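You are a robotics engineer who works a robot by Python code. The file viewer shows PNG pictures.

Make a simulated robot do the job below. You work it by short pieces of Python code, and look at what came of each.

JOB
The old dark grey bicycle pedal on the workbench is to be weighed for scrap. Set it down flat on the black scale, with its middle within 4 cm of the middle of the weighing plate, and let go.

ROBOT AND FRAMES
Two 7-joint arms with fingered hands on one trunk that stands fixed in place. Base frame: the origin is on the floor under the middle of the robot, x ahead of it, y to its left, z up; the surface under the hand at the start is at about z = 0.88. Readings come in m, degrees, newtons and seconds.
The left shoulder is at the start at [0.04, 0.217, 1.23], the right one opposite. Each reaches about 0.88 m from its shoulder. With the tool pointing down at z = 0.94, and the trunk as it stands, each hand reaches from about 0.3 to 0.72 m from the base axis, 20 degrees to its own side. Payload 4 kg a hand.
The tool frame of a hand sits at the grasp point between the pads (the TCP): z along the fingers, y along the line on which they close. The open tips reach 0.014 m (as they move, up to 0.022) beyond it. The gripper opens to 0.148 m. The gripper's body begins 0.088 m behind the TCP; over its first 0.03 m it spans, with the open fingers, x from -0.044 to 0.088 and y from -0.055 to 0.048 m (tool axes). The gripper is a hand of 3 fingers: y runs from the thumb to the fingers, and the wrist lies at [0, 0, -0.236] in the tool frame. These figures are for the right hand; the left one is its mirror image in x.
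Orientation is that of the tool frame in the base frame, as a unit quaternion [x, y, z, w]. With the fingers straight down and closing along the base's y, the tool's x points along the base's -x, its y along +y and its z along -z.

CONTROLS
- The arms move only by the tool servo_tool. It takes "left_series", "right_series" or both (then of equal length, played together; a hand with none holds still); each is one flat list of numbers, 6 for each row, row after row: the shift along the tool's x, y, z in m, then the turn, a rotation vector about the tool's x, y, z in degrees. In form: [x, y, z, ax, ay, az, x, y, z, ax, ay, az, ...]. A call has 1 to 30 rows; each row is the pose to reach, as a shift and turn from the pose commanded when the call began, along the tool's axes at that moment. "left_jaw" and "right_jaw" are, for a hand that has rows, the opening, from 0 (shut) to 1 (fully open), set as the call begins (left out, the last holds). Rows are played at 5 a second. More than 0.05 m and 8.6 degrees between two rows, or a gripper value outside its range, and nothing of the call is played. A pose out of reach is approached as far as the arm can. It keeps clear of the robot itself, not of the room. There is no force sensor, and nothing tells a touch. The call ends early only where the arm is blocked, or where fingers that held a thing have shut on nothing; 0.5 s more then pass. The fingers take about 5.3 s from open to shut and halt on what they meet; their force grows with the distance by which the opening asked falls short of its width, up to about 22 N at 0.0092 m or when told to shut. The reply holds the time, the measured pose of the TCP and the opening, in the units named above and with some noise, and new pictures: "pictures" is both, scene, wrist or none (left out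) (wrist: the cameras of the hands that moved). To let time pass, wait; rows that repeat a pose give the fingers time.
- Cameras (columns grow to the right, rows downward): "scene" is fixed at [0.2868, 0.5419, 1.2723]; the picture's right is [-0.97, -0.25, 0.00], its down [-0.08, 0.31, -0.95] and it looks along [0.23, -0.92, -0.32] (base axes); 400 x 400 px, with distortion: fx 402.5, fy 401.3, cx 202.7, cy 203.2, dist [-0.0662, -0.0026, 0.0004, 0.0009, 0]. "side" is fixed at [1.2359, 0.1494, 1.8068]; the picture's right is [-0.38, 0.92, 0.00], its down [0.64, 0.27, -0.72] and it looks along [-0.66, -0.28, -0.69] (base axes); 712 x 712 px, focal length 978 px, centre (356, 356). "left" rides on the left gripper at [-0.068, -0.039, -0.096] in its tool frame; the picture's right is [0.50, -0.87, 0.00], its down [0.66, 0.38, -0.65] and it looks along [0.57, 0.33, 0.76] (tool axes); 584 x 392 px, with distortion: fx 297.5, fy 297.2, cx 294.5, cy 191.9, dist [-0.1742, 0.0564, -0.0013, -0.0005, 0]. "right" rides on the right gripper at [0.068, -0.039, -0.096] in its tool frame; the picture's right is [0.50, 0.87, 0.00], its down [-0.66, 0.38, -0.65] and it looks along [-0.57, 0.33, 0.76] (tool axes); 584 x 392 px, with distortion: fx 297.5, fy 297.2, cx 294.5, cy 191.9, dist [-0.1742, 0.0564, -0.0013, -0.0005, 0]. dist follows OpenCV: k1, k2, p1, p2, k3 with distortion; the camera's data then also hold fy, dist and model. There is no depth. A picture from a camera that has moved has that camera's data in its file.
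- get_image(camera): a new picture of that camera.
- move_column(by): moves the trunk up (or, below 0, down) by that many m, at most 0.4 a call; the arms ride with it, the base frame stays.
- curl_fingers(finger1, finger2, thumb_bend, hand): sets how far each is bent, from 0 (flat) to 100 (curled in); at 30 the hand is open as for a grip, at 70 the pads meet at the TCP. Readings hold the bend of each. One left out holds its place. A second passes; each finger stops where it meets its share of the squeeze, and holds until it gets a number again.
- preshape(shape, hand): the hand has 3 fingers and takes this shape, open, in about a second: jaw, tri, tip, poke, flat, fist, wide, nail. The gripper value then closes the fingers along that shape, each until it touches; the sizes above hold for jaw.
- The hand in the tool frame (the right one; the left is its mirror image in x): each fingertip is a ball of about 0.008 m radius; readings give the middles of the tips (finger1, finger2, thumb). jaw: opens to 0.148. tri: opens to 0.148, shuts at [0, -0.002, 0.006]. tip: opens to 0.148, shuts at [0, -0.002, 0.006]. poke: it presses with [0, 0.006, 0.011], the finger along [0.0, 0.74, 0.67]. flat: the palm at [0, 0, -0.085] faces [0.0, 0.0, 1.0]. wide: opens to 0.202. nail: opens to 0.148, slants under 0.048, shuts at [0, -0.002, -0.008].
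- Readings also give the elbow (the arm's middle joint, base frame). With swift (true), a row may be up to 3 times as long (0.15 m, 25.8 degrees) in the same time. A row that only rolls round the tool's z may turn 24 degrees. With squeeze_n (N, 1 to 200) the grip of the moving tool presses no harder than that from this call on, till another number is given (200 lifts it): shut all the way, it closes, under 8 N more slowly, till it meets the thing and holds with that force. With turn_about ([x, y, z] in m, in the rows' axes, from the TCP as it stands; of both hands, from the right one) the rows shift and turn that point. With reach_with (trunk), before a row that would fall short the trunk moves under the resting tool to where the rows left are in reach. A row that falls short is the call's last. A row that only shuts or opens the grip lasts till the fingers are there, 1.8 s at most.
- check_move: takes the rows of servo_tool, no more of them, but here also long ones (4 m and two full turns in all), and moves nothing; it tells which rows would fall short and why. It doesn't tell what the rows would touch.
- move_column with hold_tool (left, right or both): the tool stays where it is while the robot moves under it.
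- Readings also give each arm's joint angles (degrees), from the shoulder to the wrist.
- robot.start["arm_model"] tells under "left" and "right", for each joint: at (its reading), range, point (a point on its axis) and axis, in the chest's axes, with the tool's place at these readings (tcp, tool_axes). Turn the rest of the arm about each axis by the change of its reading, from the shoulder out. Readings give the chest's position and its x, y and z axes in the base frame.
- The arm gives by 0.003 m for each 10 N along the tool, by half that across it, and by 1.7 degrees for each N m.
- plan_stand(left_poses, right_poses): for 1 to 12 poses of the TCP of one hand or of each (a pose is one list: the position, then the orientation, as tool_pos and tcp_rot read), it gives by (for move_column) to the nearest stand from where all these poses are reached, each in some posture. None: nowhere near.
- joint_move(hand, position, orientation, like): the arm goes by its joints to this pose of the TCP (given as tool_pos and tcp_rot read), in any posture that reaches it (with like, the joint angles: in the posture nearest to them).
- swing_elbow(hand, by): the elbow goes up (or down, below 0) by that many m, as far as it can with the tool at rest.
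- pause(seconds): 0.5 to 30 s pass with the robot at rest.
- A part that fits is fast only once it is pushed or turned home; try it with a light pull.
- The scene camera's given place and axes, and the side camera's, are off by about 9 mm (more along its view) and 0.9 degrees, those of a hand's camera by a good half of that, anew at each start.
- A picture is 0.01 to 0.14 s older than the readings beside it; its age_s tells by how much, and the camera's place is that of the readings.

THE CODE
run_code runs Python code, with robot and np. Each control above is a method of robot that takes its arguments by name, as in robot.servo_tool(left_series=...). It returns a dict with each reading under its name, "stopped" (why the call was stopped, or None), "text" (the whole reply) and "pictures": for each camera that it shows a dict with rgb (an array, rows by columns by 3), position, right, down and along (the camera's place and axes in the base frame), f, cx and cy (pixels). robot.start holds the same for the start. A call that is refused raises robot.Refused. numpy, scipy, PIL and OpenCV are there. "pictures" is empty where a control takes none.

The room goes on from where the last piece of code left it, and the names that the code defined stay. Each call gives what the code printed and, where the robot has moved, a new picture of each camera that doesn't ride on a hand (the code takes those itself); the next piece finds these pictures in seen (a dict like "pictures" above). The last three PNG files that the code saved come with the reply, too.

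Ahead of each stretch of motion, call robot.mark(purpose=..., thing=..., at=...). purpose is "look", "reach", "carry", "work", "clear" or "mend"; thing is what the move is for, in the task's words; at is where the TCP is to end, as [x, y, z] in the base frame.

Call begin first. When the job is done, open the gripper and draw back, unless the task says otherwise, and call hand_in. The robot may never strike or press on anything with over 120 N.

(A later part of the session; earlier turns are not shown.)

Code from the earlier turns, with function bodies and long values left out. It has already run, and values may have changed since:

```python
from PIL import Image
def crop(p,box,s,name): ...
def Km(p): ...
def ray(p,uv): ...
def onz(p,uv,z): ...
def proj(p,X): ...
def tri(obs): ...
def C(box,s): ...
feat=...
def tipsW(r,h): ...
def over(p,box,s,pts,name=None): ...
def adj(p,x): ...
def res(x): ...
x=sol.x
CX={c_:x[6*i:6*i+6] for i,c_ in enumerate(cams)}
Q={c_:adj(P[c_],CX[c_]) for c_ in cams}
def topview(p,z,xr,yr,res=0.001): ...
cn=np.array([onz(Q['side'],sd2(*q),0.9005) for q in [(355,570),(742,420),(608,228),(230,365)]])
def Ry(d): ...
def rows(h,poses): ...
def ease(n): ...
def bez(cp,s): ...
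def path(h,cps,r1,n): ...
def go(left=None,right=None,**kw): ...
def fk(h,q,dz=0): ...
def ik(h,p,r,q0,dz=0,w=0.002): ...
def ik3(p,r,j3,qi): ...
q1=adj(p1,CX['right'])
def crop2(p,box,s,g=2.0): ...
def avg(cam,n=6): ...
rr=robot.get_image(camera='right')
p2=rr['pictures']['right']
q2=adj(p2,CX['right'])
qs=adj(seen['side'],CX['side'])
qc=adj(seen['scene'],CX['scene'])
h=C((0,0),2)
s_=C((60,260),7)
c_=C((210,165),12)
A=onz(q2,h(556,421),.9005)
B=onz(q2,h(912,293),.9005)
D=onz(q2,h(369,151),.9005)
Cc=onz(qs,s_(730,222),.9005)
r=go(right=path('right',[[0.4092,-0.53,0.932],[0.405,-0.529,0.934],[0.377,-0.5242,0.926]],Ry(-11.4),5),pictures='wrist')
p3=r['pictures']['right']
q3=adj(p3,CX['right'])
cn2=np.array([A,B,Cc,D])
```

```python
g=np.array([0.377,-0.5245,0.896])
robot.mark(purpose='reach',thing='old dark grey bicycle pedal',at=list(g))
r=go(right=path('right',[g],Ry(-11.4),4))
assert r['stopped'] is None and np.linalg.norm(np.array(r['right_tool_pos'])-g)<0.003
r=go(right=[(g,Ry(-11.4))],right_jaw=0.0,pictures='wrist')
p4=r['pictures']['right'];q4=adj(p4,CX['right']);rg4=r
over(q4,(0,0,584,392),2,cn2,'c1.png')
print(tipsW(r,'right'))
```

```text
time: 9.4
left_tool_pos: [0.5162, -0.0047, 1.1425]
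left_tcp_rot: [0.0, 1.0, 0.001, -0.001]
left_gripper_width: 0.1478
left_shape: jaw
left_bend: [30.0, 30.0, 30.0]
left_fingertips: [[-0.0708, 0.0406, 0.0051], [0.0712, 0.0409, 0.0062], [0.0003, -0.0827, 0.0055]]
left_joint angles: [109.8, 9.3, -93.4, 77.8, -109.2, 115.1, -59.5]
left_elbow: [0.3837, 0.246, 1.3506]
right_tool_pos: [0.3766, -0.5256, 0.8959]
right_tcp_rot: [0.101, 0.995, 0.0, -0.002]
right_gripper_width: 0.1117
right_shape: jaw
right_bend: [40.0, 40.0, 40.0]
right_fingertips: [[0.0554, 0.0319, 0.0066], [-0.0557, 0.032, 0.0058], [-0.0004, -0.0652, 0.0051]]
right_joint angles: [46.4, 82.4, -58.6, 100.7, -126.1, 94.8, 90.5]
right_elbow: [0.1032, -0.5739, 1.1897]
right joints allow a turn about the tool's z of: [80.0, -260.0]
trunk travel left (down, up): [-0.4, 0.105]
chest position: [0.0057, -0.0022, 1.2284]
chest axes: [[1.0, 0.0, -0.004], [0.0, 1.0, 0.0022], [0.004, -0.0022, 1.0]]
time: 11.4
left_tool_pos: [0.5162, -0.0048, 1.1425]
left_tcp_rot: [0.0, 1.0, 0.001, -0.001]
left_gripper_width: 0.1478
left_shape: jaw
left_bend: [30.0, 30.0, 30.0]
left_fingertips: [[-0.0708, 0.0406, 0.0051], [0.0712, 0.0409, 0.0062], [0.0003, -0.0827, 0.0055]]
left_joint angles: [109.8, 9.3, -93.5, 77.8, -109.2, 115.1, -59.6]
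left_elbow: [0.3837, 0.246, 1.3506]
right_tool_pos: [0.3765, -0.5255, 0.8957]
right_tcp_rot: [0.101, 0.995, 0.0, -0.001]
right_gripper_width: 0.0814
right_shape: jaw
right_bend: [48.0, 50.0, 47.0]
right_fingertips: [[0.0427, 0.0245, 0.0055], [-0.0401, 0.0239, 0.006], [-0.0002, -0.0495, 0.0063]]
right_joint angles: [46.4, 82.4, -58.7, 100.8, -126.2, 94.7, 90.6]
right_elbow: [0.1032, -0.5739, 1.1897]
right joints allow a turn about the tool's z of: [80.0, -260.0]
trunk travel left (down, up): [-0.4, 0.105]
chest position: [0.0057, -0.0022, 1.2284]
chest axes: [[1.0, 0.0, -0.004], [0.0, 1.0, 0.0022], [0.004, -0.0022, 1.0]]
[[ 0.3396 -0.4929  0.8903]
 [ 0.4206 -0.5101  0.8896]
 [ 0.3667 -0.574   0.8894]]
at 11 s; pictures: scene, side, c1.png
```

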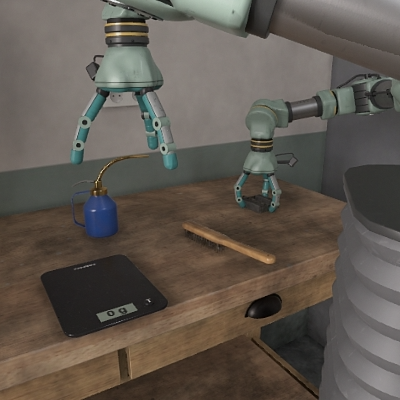

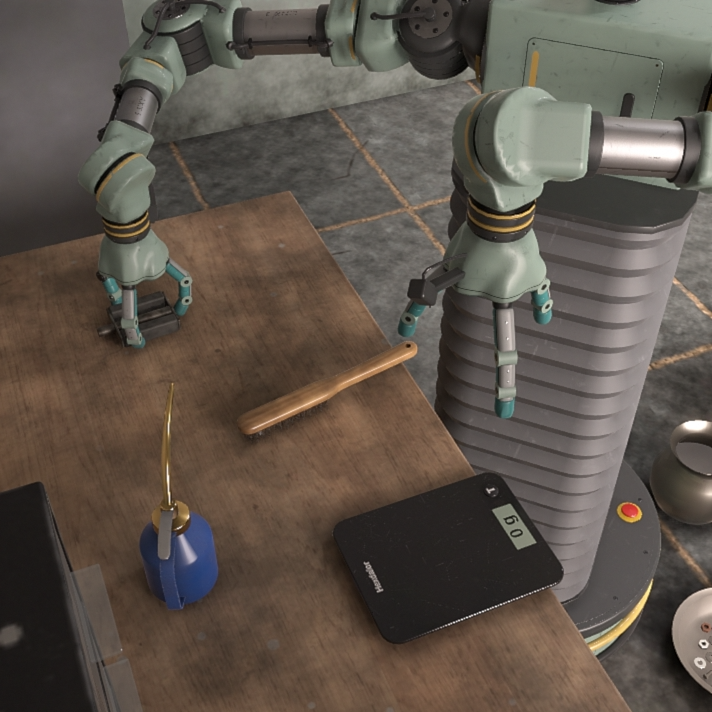

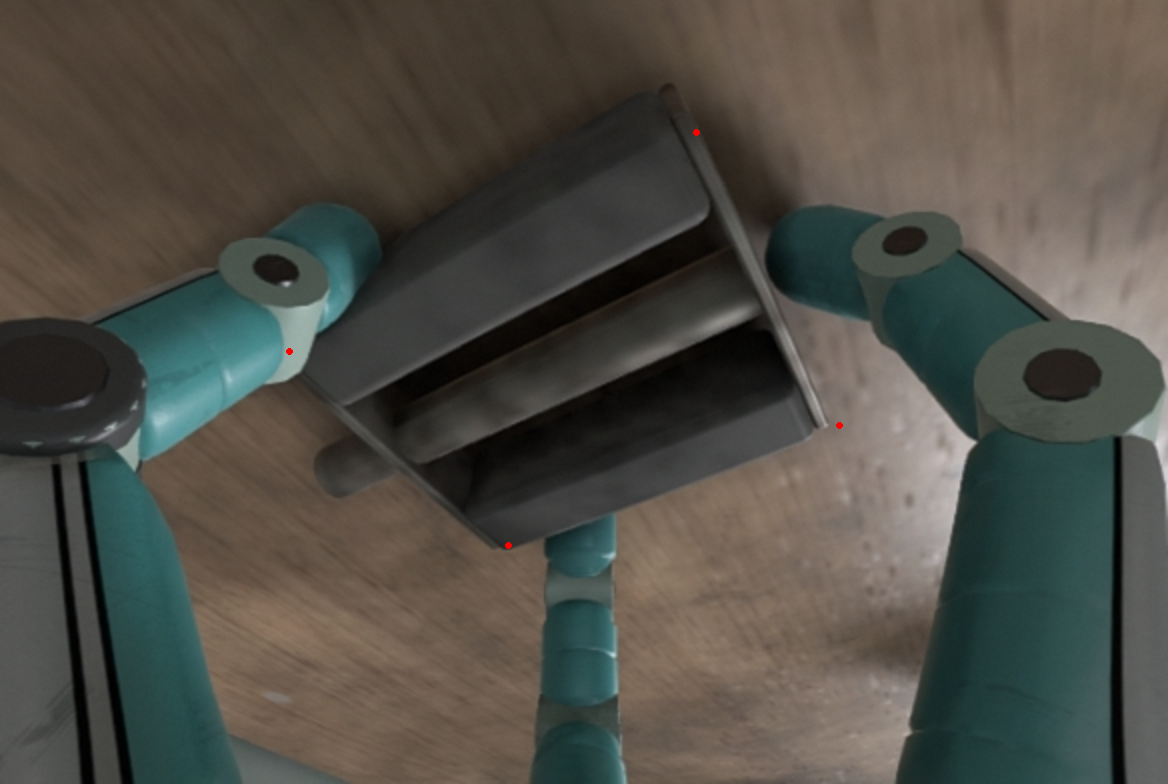

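```python
up=np.array([0.386,-0.50,0.98])
pr=path('right',[[0.377,-0.5245,0.95],up],Ry(-11.4),10)
pl=path('left',[[0.48,0.26,1.15]],Ry(0),10)
ext=[([0.44,-0.3,1.005],Ry(-12)),([0.53,-0.1,1.0],Ry(-14)),([0.597,0,0.96],Ry(-15)),([0.597,0,0.919],Ry(-15))]
t=robot.check_move(left_series=rows('left',pl+[pl[-1]]*4),right_series=rows('right',pr+ext))['text'];print(t)
assert t.startswith('every row')
robot.mark(purpose='carry',thing='old dark grey bicycle pedal',at=[0.597,-0.001,0.919])
r=go(left=pl,right=pr,pictures='wrist')
p5=r['pictures']['right'];q5=adj(p5,CX['right'])
over(q5,(0,0,584,392),2,cn2,'c1.png')
```

```text
every row is in reach
left fingertips at the last pose, as now bent (base frame): [[0.55, 0.303, 1.144], [0.408, 0.303, 1.144], [0.479, 0.18, 1.145]]
right fingertips at the last pose, as now bent (base frame): [[0.562, 0.034, 0.913], [0.642, 0.013, 0.913], [0.584, -0.048, 0.913]]
time: 14.7
left_tool_pos: [0.4793, 0.2629, 1.1496]
left_tcp_rot: [0.0, 1.0, 0.001, -0.001]
left_gripper_width: 0.1478
left_shape: jaw
left_bend: [30.0, 30.0, 30.0]
left_fingertips: [[-0.0708, 0.0406, 0.0051], [0.0712, 0.0409, 0.0062], [0.0003, -0.0827, 0.0055]]
left_joint angles: [117.2, 47.0, -100.6, 99.9, -110.5, 118.6, -77.8]
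left_elbow: [0.2842, 0.4666, 1.3471]
right_tool_pos: [0.3866, -0.4997, 0.9798]
right_tcp_rot: [0.101, 0.995, 0.001, -0.001]
right_gripper_width: 0.0812
right_shape: jaw
right_bend: [48.0, 49.0, 47.0]
right_fingertips: [[0.0422, 0.0246, 0.0056], [-0.0393, 0.0225, 0.0058], [-0.0002, -0.0495, 0.0063]]
right_joint angles: [57.3, 81.8, -54.8, 105.2, -131.6, 114.9, 85.3]
right_elbow: [0.1124, -0.5721, 1.2006]
left joints allow a turn about the tool's z of: [90.0, -280.0]
right joints allow a turn about the tool's z of: [90.0, -260.0]
trunk travel left (down, up): [-0.4, 0.105]
chest position: [0.0042, -0.0025, 1.2284]
chest axes: [[1.0, 0.0, -0.0038], [0.0, 1.0, 0.0011], [0.0038, -0.0011, 1.0]]
at 15 s; pictures: scene, side, c1.png
```

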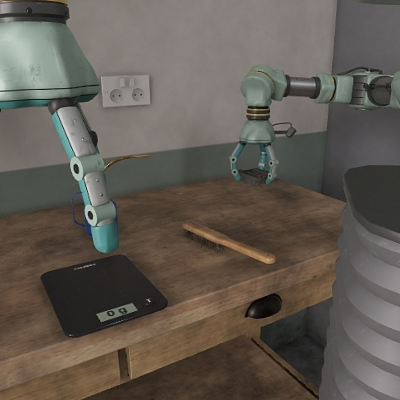

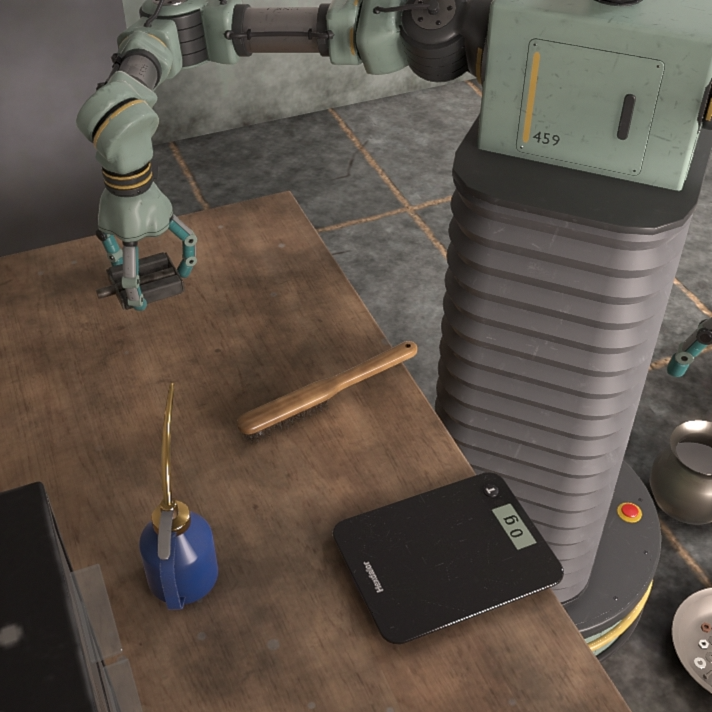

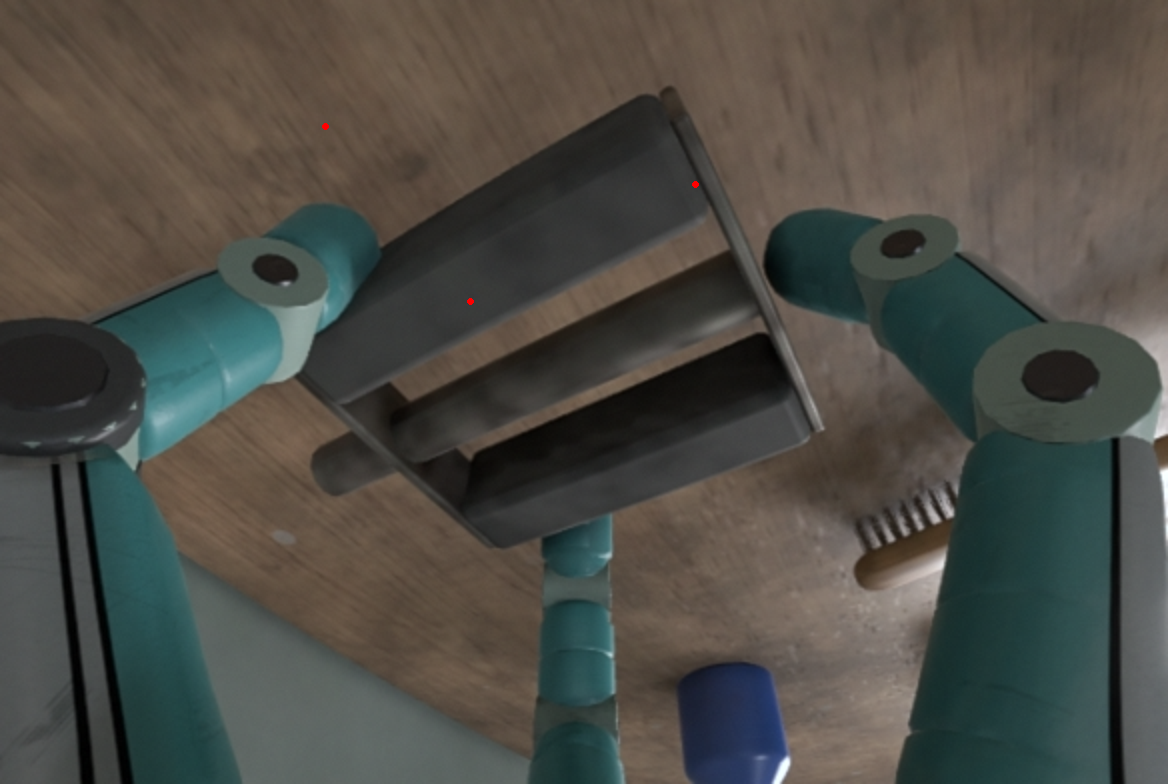

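```python
pr=path('right',[[0.43,-0.33,1.03],[0.565,-0.05,1.02],[0.596,0.0,0.945]],Ry(-15),20)
t=robot.check_move(right_series=rows('right',pr))['text'];print(t)
assert t.startswith('every row')
robot.mark(purpose='carry',thing='old dark grey bicycle pedal',at=[0.596,0.0,0.919])
r=go(right=pr,pictures='wrist')
p6=r['pictures']['right'];q6=adj(p6,CX['right'])
disp=np.array([x[24+3*j:27+3*j] for j in range(5)])
over(q6,(0,0,584,392),2,disp,'c1.png')
```

```text
every row is in reach
right fingertips at the last pose, as now bent (base frame): [[0.562, 0.035, 0.939], [0.641, 0.012, 0.939], [0.583, -0.048, 0.939]]
time: 20.1
left_tool_pos: [0.4793, 0.2645, 1.1488]
left_tcp_rot: [0.0, 1.0, 0.0, -0.001]
left_gripper_width: 0.1478
left_shape: jaw
left_bend: [30.0, 30.0, 30.0]
left_fingertips: [[-0.0708, 0.0406, 0.0051], [0.0712, 0.0409, 0.0062], [0.0003, -0.0827, 0.0055]]
left_joint angles: [117.2, 47.1, -100.5, 100.3, -110.5, 118.6, -77.5]
left_elbow: [0.2842, 0.4666, 1.3471]
right_tool_pos: [0.5954, -0.0007, 0.9453]
right_tcp_rot: [0.131, 0.991, -0.001, 0.001]
right_gripper_width: 0.0812
right_shape: jaw
right_bend: [48.0, 50.0, 47.0]
right_fingertips: [[0.0423, 0.0237, 0.0054], [-0.0393, 0.0225, 0.0058], [-0.0002, -0.0495, 0.0063]]
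right_joint angles: [79.9, 3.3, -78.2, 58.8, -143.1, 115.2, 120.7]
right_elbow: [0.4016, -0.2089, 1.1762]
right joints allow a turn about the tool's z of: [60.0, -300.0]
trunk travel left (down, up): [-0.4, 0.105]
chest position: [0.0068, 0.0011, 1.2295]
chest axes: [[1.0, 0.0, -0.0053], [0.0, 1.0, -0.0012], [0.0053, 0.0012, 1.0]]
at 20 s; pictures: scene, side, c1.png
```

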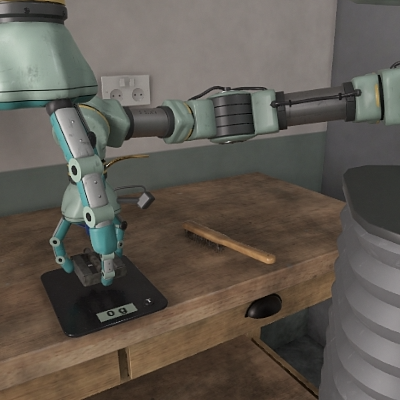

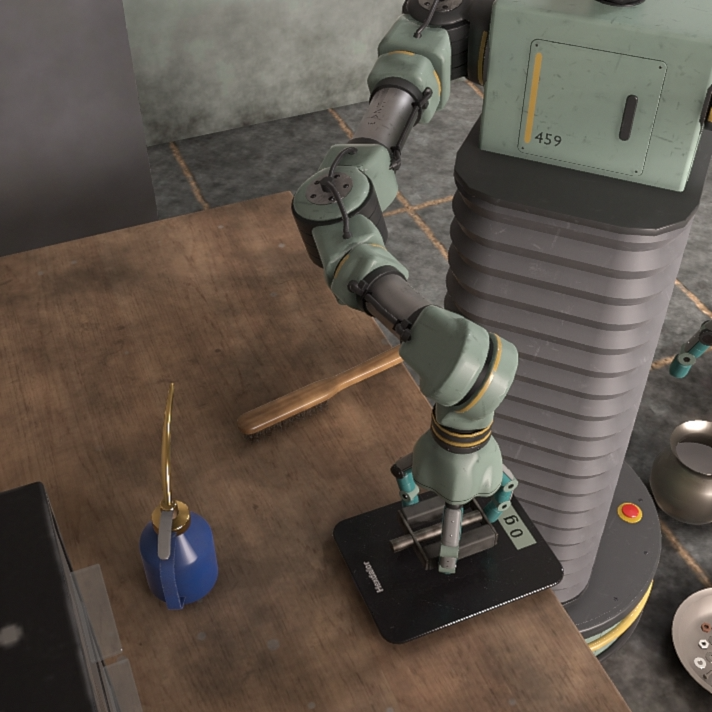

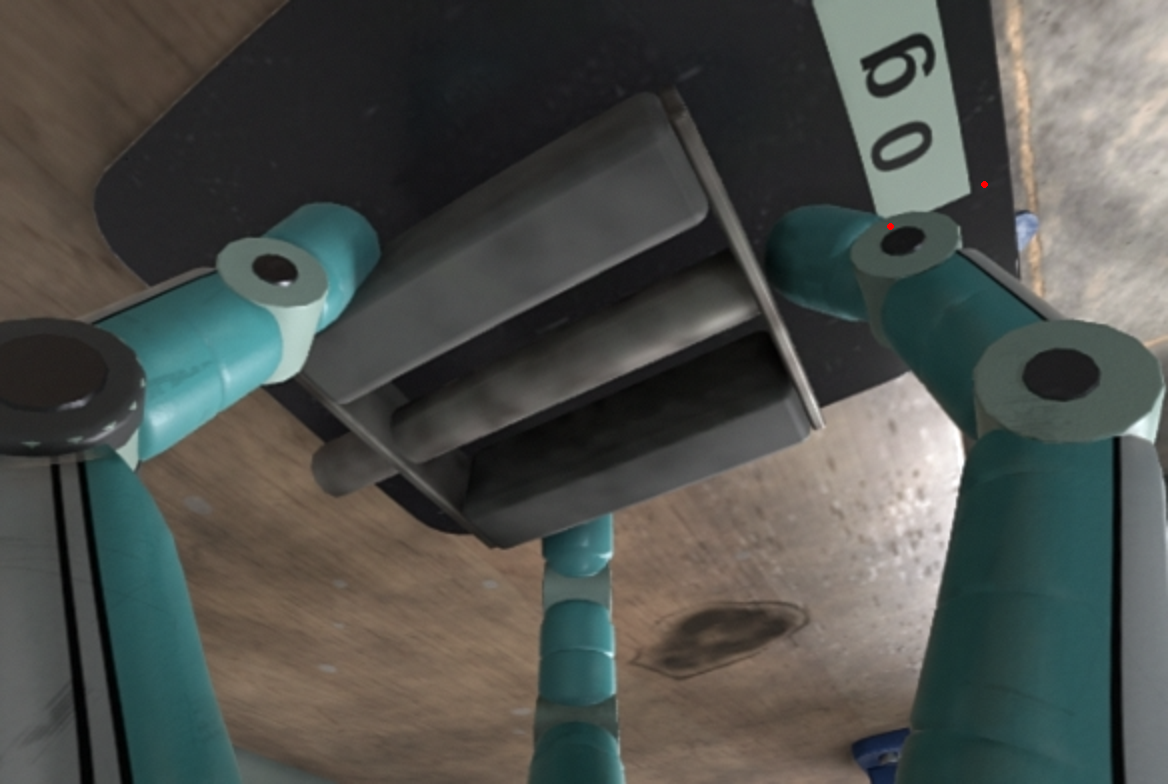

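```python
f=feat['dBL']
print(tri([(Q['side'],f[0]),(Q['scene'],f[1]),(Q['left'],f[2]),(q6,h(971,192))]))
print(tri([(Q['side'],f[0]),(q6,h(971,192))]),tri([(Q['scene'],f[1]),(q6,h(971,192))]))
# bench height from a spot seen in several hand camera pictures
print('spot',tri([(Q['right'],h(292,291)),(q1,h(294,510)),(q3,h(294,641)),(q4,h(275,697)),(q5,h(284,537))]))
qs=adj(seen['side'],CX['side']);qc=adj(seen['scene'],CX['scene'])
over(qs,(370,450,540,600),6,np.vstack([disp,tipsW(r,'right')]),'c1.png')
over(qc,(30,220,180,345),7,np.vstack([disp,tipsW(r,'right')]),'c2.png')
```

```text
(array([0.5481, 0.0879, 0.9012]), [array([-0.8,  0.5]), array([-0.6, -0.1]), array([ 0.1, -0.9]), array([ 4.7, -2.8])])
(array([0.5492, 0.0876, 0.9019]), [array([-1.2,  0.7]), array([ 3.6, -0.6])]) (array([0.5492, 0.0866, 0.9002]), [array([-0.7, -0.2]), array([ 0.4, -2.4])])
spot (array([ 0.6322, -0.5992,  0.8821]), [array([-0.5, -0.4]), array([-1.1, -0.6]), array([0.1, 0.2]), array([1.5, 0.3]), array([0.4, 0.3])])
at 20 s; pictures: c1.png, c2.png
```

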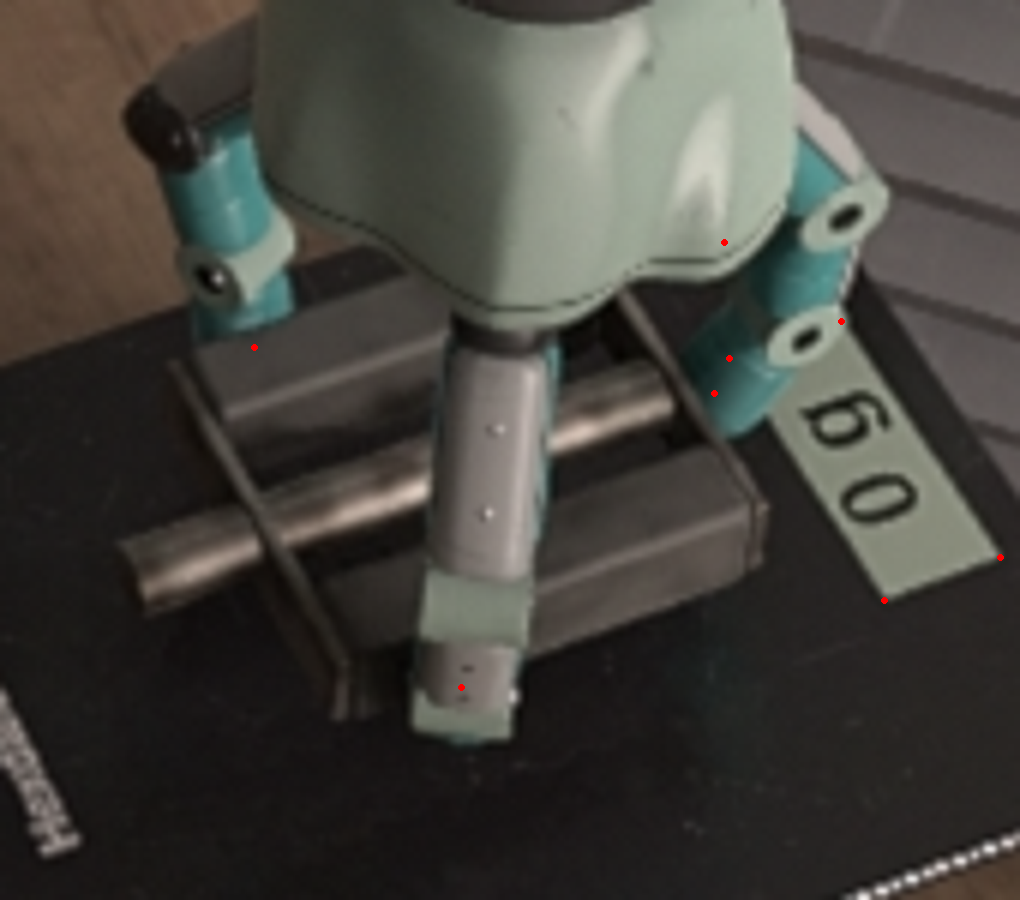

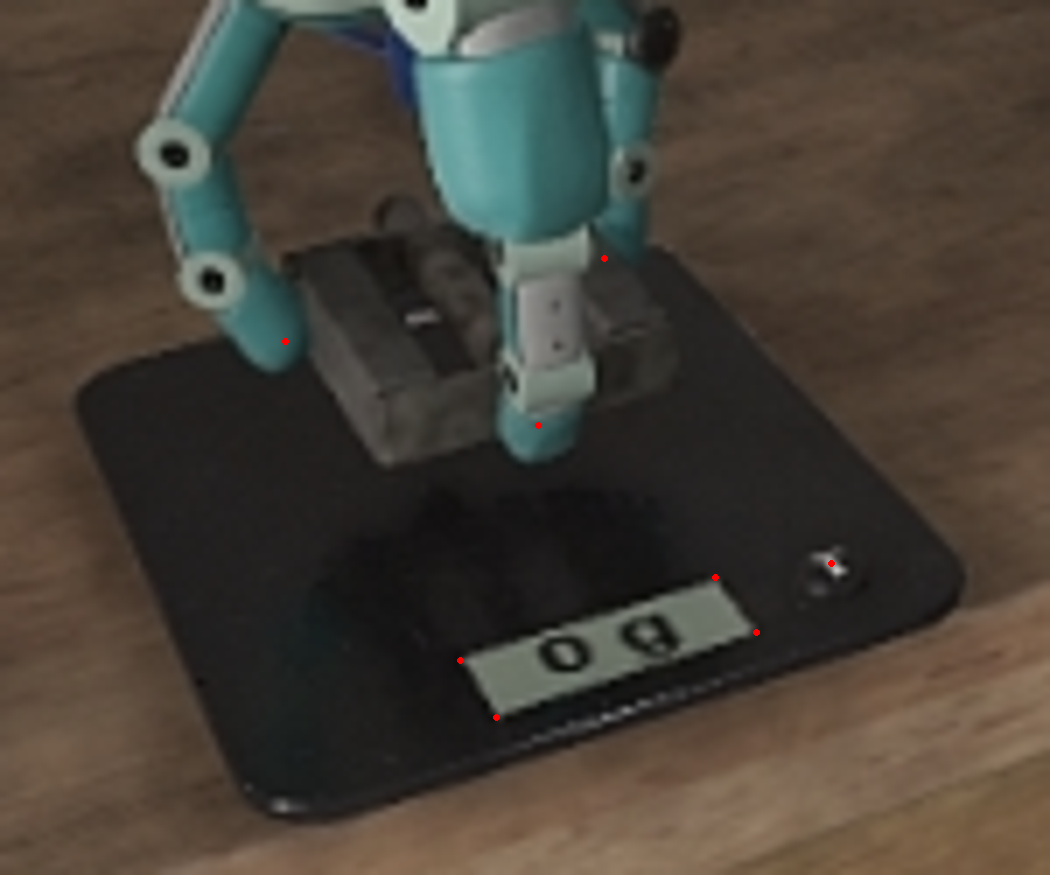

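```python
pl_=np.array([0.597,-0.0005,0.917])
robot.mark(purpose='carry',thing='old dark grey bicycle pedal',at=list(pl_))
r=go(right=path('right',[pl_],Ry(-15),6),pictures='wrist')
p7=r['pictures']['right'];q7=adj(p7,CX['right'])
over(q7,(0,0,584,392),2,disp,'c1.png')
```

```text
time: 21.9
left_tool_pos: [0.4792, 0.2647, 1.1488]
left_tcp_rot: [0.0, 1.0, 0.0, -0.001]
left_gripper_width: 0.1478
left_shape: jaw
left_bend: [30.0, 30.0, 30.0]
left_fingertips: [[-0.0708, 0.0406, 0.0051], [0.0712, 0.0409, 0.0062], [0.0003, -0.0827, 0.0055]]
left_joint angles: [117.2, 47.2, -100.5, 100.4, -110.5, 118.6, -77.5]
left_elbow: [0.2842, 0.4666, 1.3471]
right_tool_pos: [0.5976, -0.0013, 0.917]
right_tcp_rot: [0.131, 0.991, -0.001, 0.001]
right_gripper_width: 0.0812
right_shape: jaw
right_bend: [48.0, 50.0, 47.0]
right_fingertips: [[0.0435, 0.0235, 0.0056], [-0.0393, 0.0225, 0.0058], [-0.0002, -0.0495, 0.0063]]
right_joint angles: [78.3, 3.0, -80.7, 56.9, -140.5, 110.2, 122.3]
right_elbow: [0.4009, -0.2031, 1.1619]
right joints allow a turn about the tool's z of: [60.0, -300.0]
trunk travel left (down, up): [-0.4, 0.105]
chest position: [0.0068, 0.0012, 1.2295]
chest axes: [[1.0, 0.0, -0.0052], [0.0, 1.0, -0.0013], [0.0052, 0.0013, 1.0]]
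at 22 s; pictures: scene, side, c1.png
```

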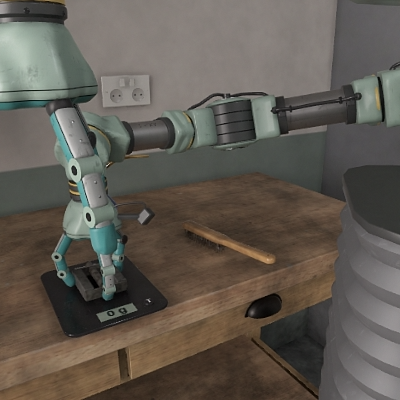

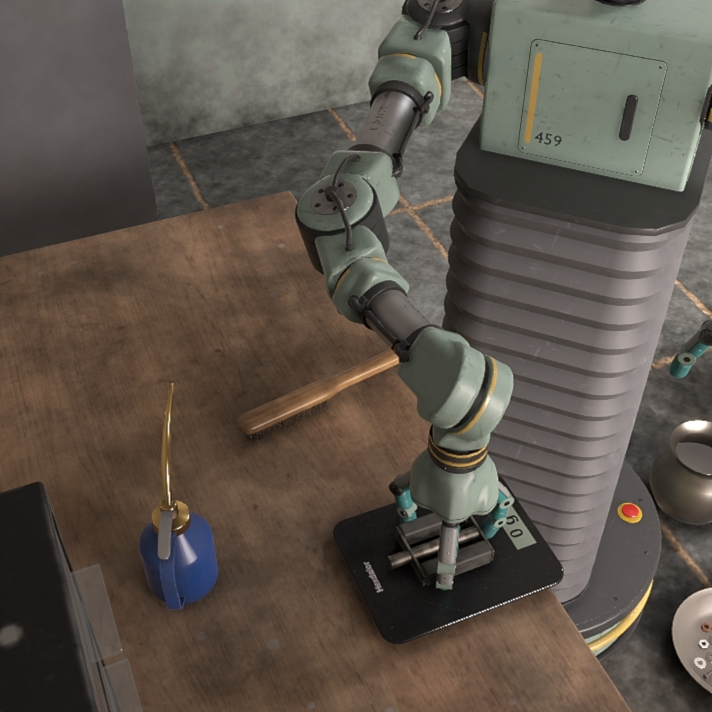

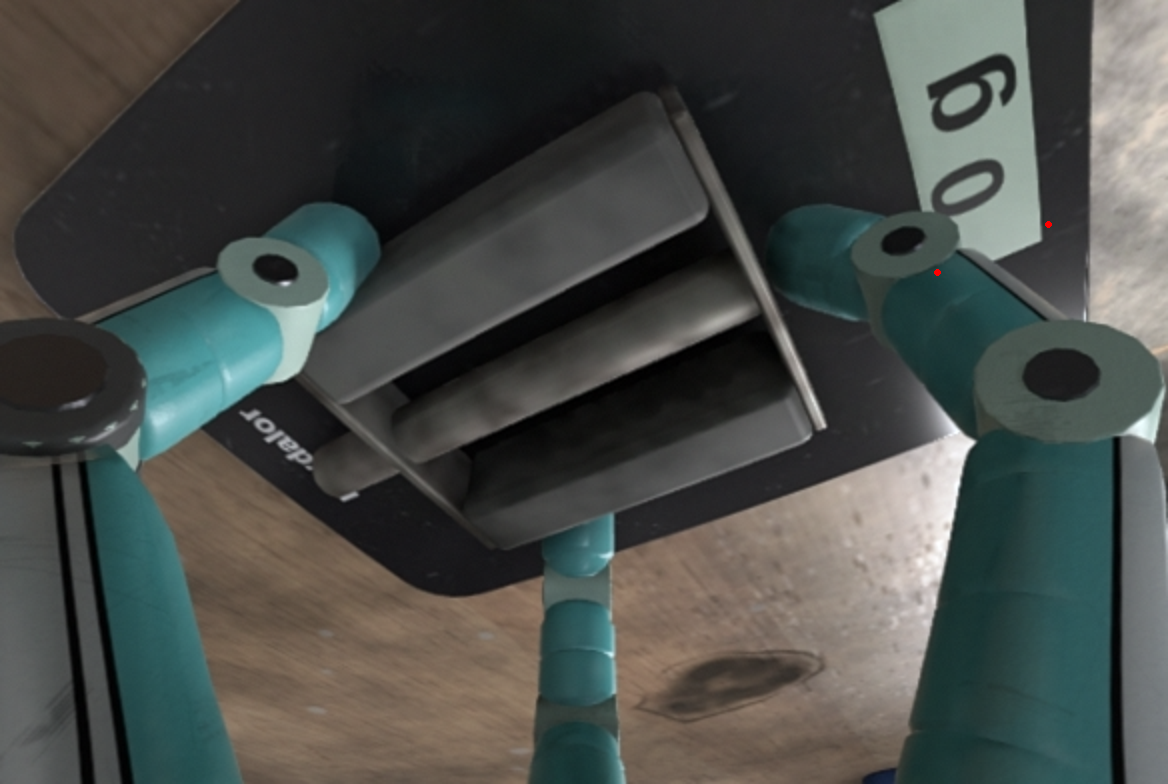

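```python
pc=avg('scene',4);ps=avg('side',2)
crop2(pc,(60,255,145,330),12,3).save('c1.png')
crop2(ps,(380,510,540,610),7,2.5).save('c2.png')
crop2(p7,(230,0,400,130),6,2.5).save('c3.png')
```

```text
at 22 s; pictures: c1.png, c2.png, c3.png
```

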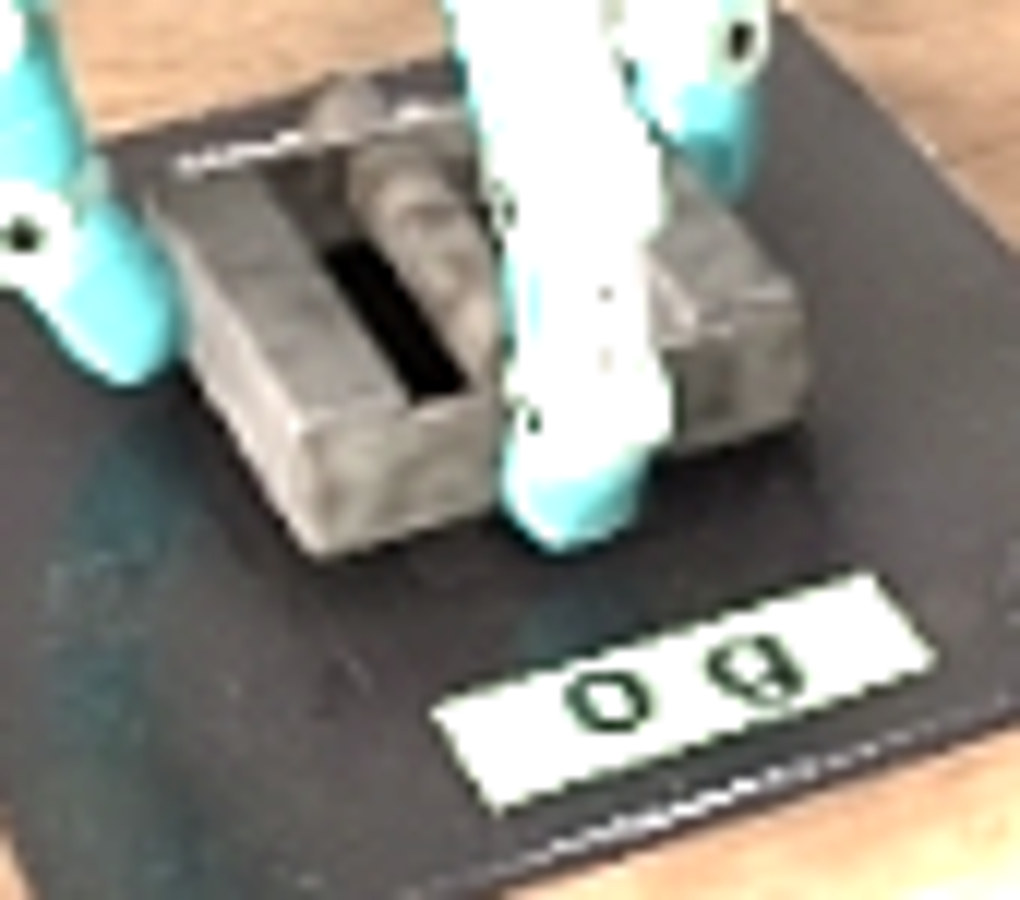

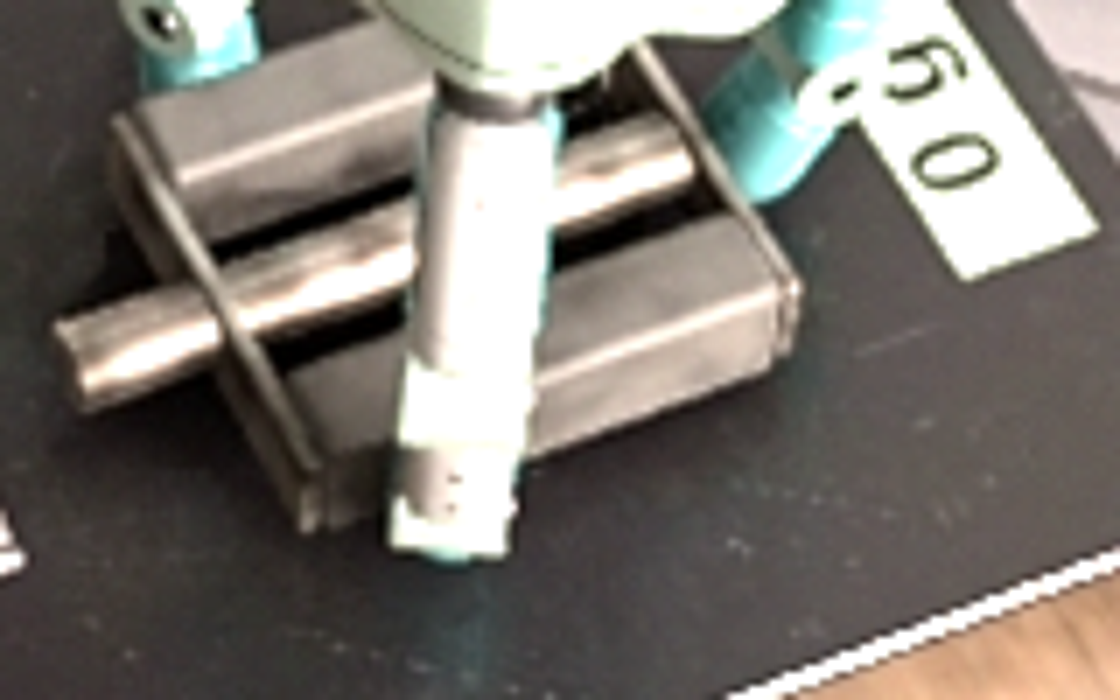

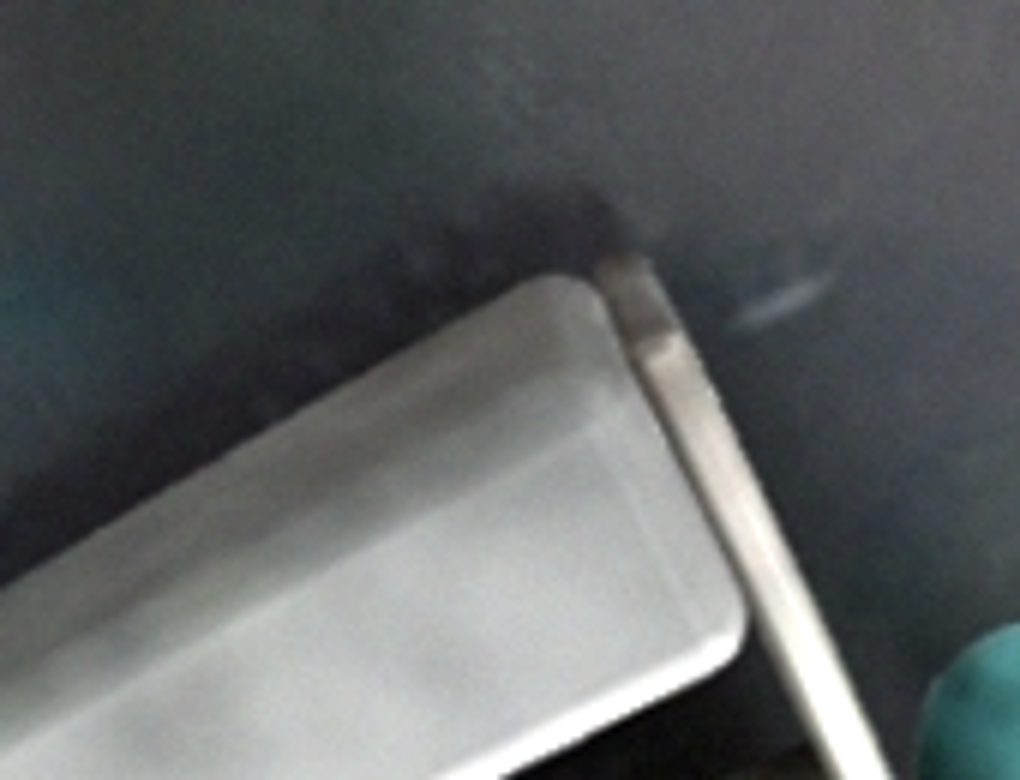

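```python
pl_=np.array([0.597,-0.0005,0.915])
robot.mark(purpose='carry',thing='old dark grey bicycle pedal',at=list(pl_))
r=go(right=[(pl_,Ry(-15))],pictures='wrist')
p8=r['pictures']['right'];q8=adj(p8,CX['right'])
over(q8,(0,0,584,392),2,disp,'c1.png')
```

```text
time: 23.0
left_tool_pos: [0.4793, 0.2647, 1.1488]
left_tcp_rot: [0.0, 1.0, 0.0, -0.001]
left_gripper_width: 0.1478
left_shape: jaw
left_bend: [30.0, 30.0, 30.0]
left_fingertips: [[-0.0708, 0.0406, 0.0051], [0.0712, 0.0409, 0.0062], [0.0003, -0.0827, 0.0055]]
left_joint angles: [117.2, 47.2, -100.5, 100.3, -110.5, 118.6, -77.5]
left_elbow: [0.2842, 0.4666, 1.3471]
right_tool_pos: [0.5955, 0.0002, 0.9144]
right_tcp_rot: [0.131, 0.991, -0.001, 0.001]
right_gripper_width: 0.0812
right_shape: jaw
right_bend: [48.0, 50.0, 47.0]
right_fingertips: [[0.0435, 0.0235, 0.0056], [-0.0393, 0.0225, 0.0058], [-0.0002, -0.0495, 0.0063]]
right_joint angles: [78.0, 2.9, -80.7, 56.8, -140.6, 109.9, 122.4]
right_elbow: [0.3995, -0.2054, 1.1599]
right joints allow a turn about the tool's z of: [60.0, -300.0]
trunk travel left (down, up): [-0.4, 0.105]
chest position: [0.0068, 0.0013, 1.2295]
chest axes: [[1.0, 0.0, -0.0052], [0.0, 1.0, -0.0014], [0.0052, 0.0014, 1.0]]
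at 23 s; pictures: scene, side, c1.png
```

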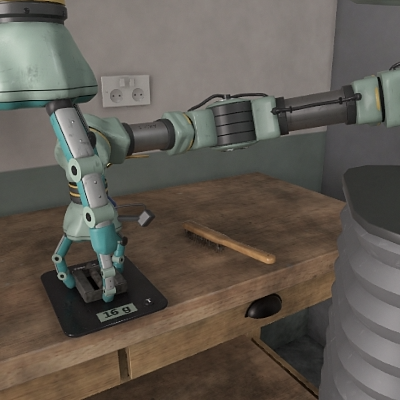

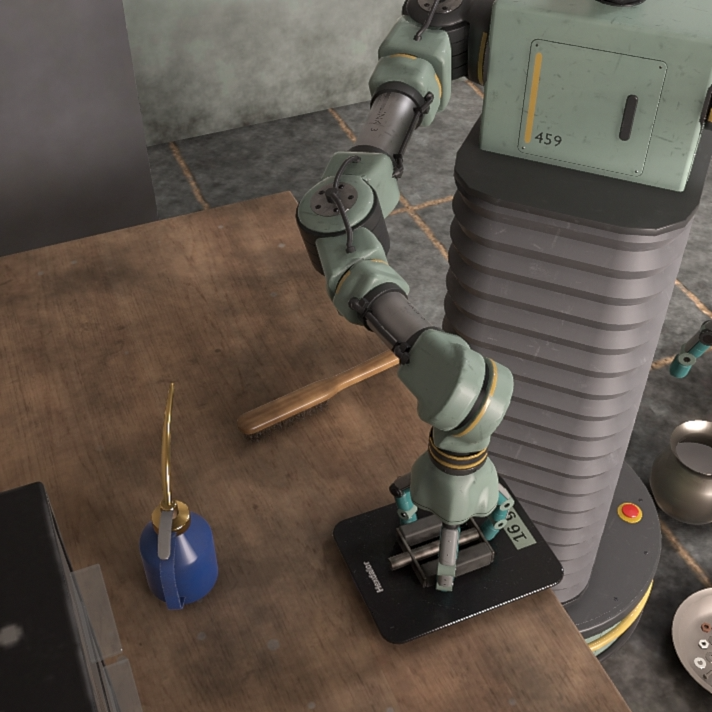

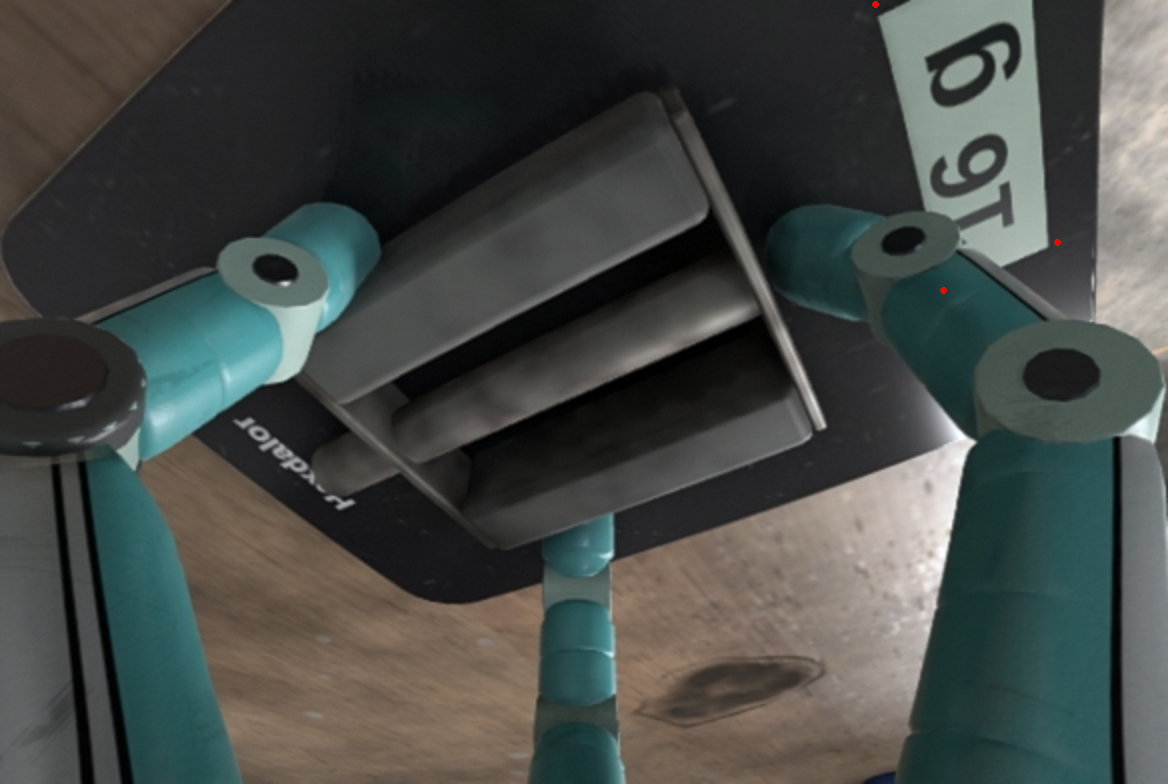

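```python
end=np.array([0.55,-0.04,1.08])
robot.mark(purpose='clear',thing='old dark grey bicycle pedal',at=list(end))
r=go(right=[(pl_,Ry(-15))],right_jaw=0.74)
assert r['right_gripper_width']>0.098
r=go(right=path('right',[[0.597,-0.0005,0.99],[0.59,-0.005,1.03],end],Ry(-15),9),right_jaw=1.0,pictures='wrist')
p9=r['pictures']['right'];q9=adj(p9,CX['right'])
over(q9,(0,0,584,392),2,disp,'c1.png')
```

```text
time: 25.2
left_tool_pos: [0.4792, 0.2647, 1.1489]
left_tcp_rot: [0.0, 1.0, 0.0, -0.001]
left_gripper_width: 0.1478
left_shape: jaw
left_bend: [30.0, 30.0, 30.0]
left_fingertips: [[-0.0708, 0.0406, 0.0051], [0.0712, 0.0409, 0.0062], [0.0003, -0.0827, 0.0055]]
left_joint angles: [117.2, 47.1, -100.5, 100.3, -110.5, 118.5, -77.5]
left_elbow: [0.2842, 0.4666, 1.3471]
right_tool_pos: [0.5967, -0.0017, 0.9153]
right_tcp_rot: [0.131, 0.991, -0.001, 0.001]
right_gripper_width: 0.1083
right_shape: jaw
right_bend: [41.0, 40.0, 41.0]
right_fingertips: [[0.0546, 0.0313, 0.0064], [-0.055, 0.0313, 0.0057], [0.0007, -0.0623, 0.0063]]
right_joint angles: [78.1, 2.9, -80.7, 56.9, -140.6, 110.0, 122.5]
right_elbow: [0.3969, -0.2055, 1.1587]
right joints allow a turn about the tool's z of: [60.0, -300.0]
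trunk travel left (down, up): [-0.4, 0.105]
chest position: [0.0066, 0.0013, 1.2295]
chest axes: [[1.0, 0.0, -0.005], [0.0, 1.0, -0.0014], [0.005, 0.0014, 1.0]]
time: 27.3
left_tool_pos: [0.4791, 0.2646, 1.1489]
left_tcp_rot: [0.0, 1.0, 0.0, -0.001]
left_gripper_width: 0.1478
left_shape: jaw
left_bend: [30.0, 30.0, 30.0]
left_fingertips: [[-0.0708, 0.0406, 0.0051], [0.0712, 0.0409, 0.0062], [0.0003, -0.0827, 0.0055]]
left_joint angles: [117.2, 47.2, -100.5, 100.2, -110.5, 118.5, -77.6]
left_elbow: [0.2842, 0.4666, 1.3471]
right_tool_pos: [0.5503, -0.0393, 1.0789]
right_tcp_rot: [0.131, 0.991, -0.001, 0.002]
right_gripper_width: 0.1476
right_shape: jaw
right_bend: [30.0, 29.0, 30.0]
right_fingertips: [[0.071, 0.0403, 0.0064], [-0.072, 0.0413, 0.0057], [0.0001, -0.082, 0.0064]]
right_joint angles: [94.2, 13.7, -79.9, 78.2, -133.7, 126.8, 125.0]
right_elbow: [0.4011, -0.2776, 1.2638]
right joints allow a turn about the tool's z of: [60.0, -300.0]
trunk travel left (down, up): [-0.4, 0.105]
chest position: [0.0063, 0.0008, 1.2295]
chest axes: [[1.0, 0.0, -0.0048], [0.0, 1.0, -0.001], [0.0048, 0.001, 1.0]]
at 27 s; pictures: scene, side, c1.png
```

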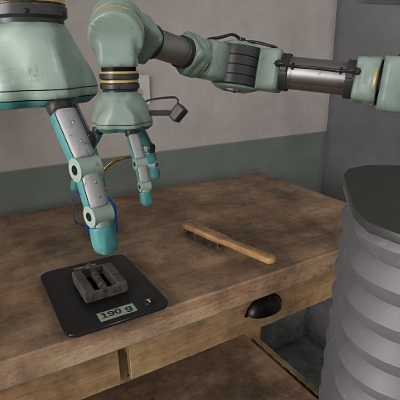

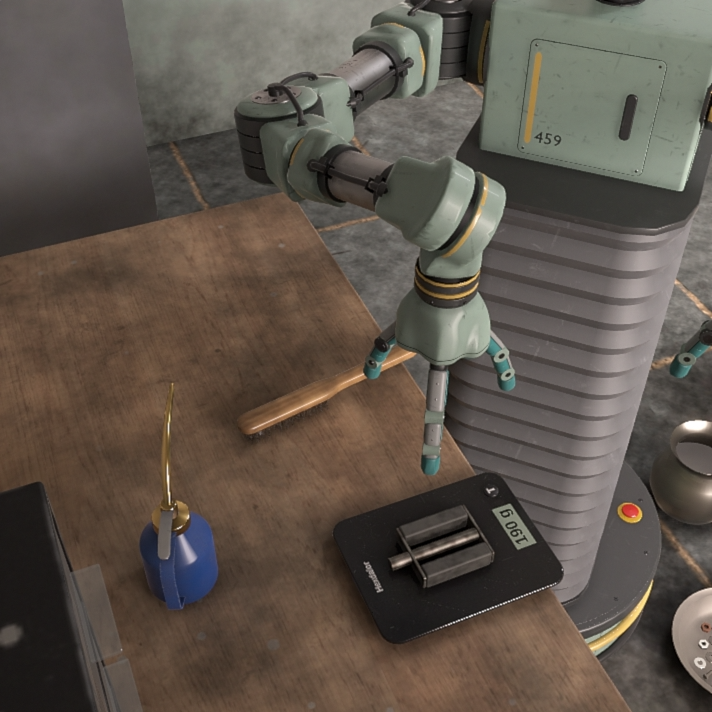

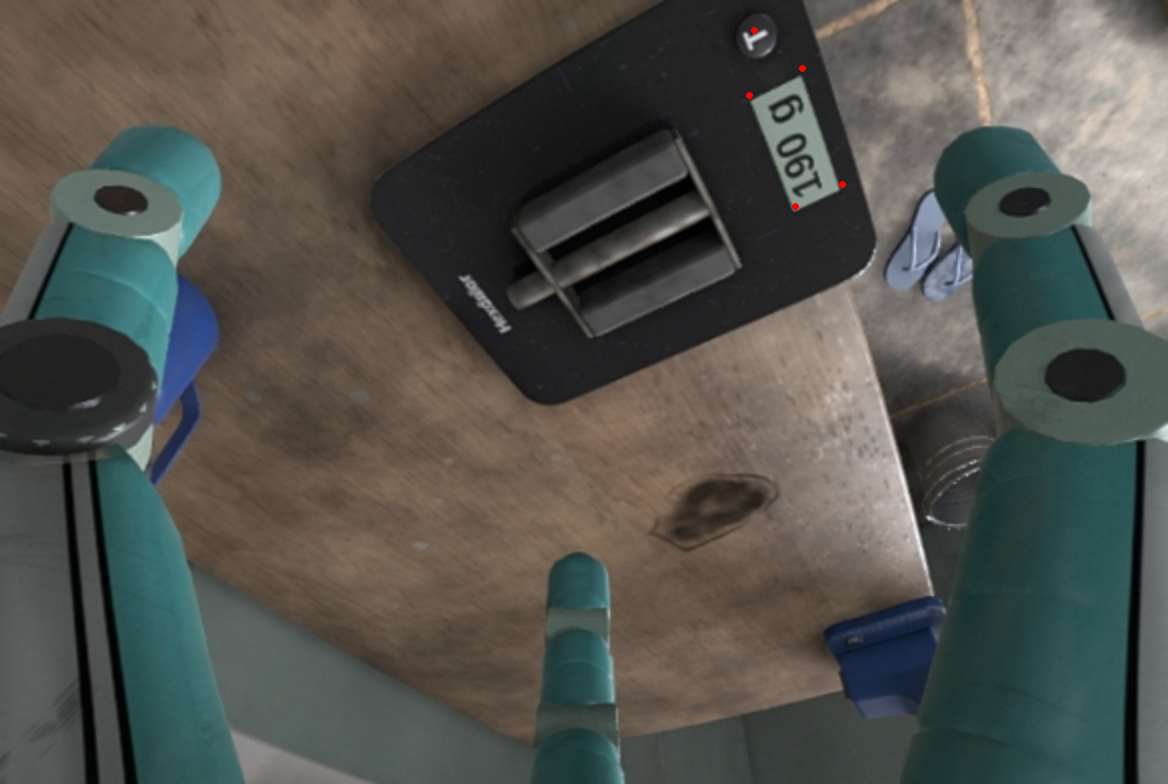

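```python
cs=np.array([onz(q9,h(*u),0.921) for u in [(591,337),(742,267),(676,131),(511,228)]]);print(cs.mean(0),np.linalg.norm(cs.mean(0)[:2]-[0.596,0]))
qs=adj(robot.get_image(camera='side')['pictures']['side'],CX['side'])
Image.fromarray(np.hstack([topview(q,0.901,(0.42,0.78),(-0.18,0.18),0.0006) for q in (qs,q9)])).save('c1.png')
```

```text
[ 0.5982 -0.0044  0.921 ] 0.004937927053347775
at 27 s; pictures: c1.png
```

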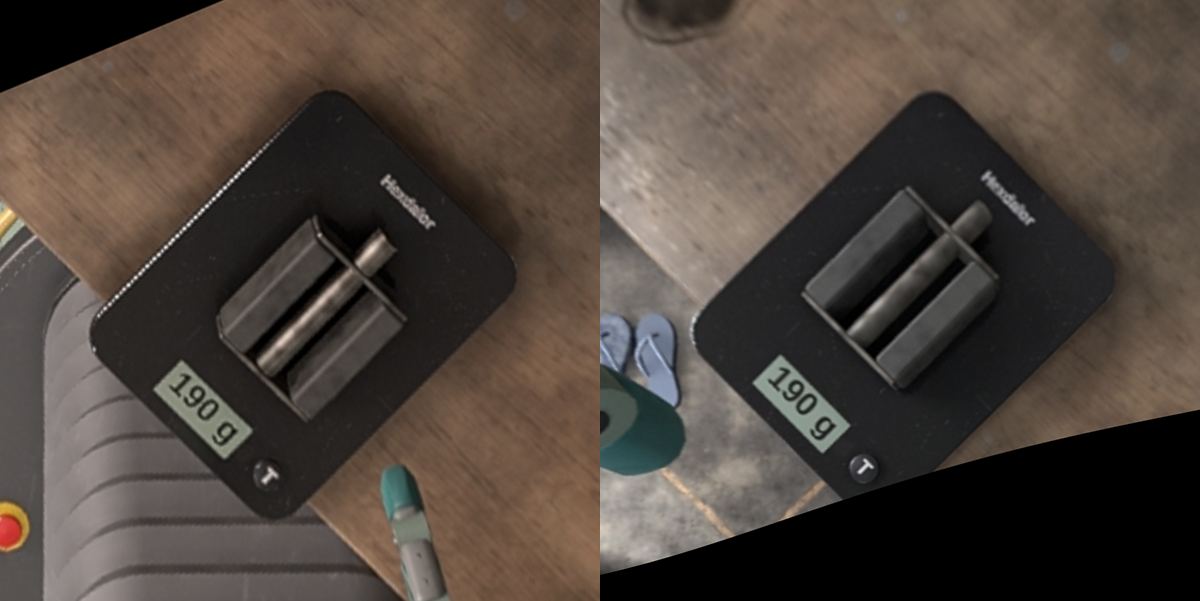

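Request:
hand_in()

```text
Handed in.
```

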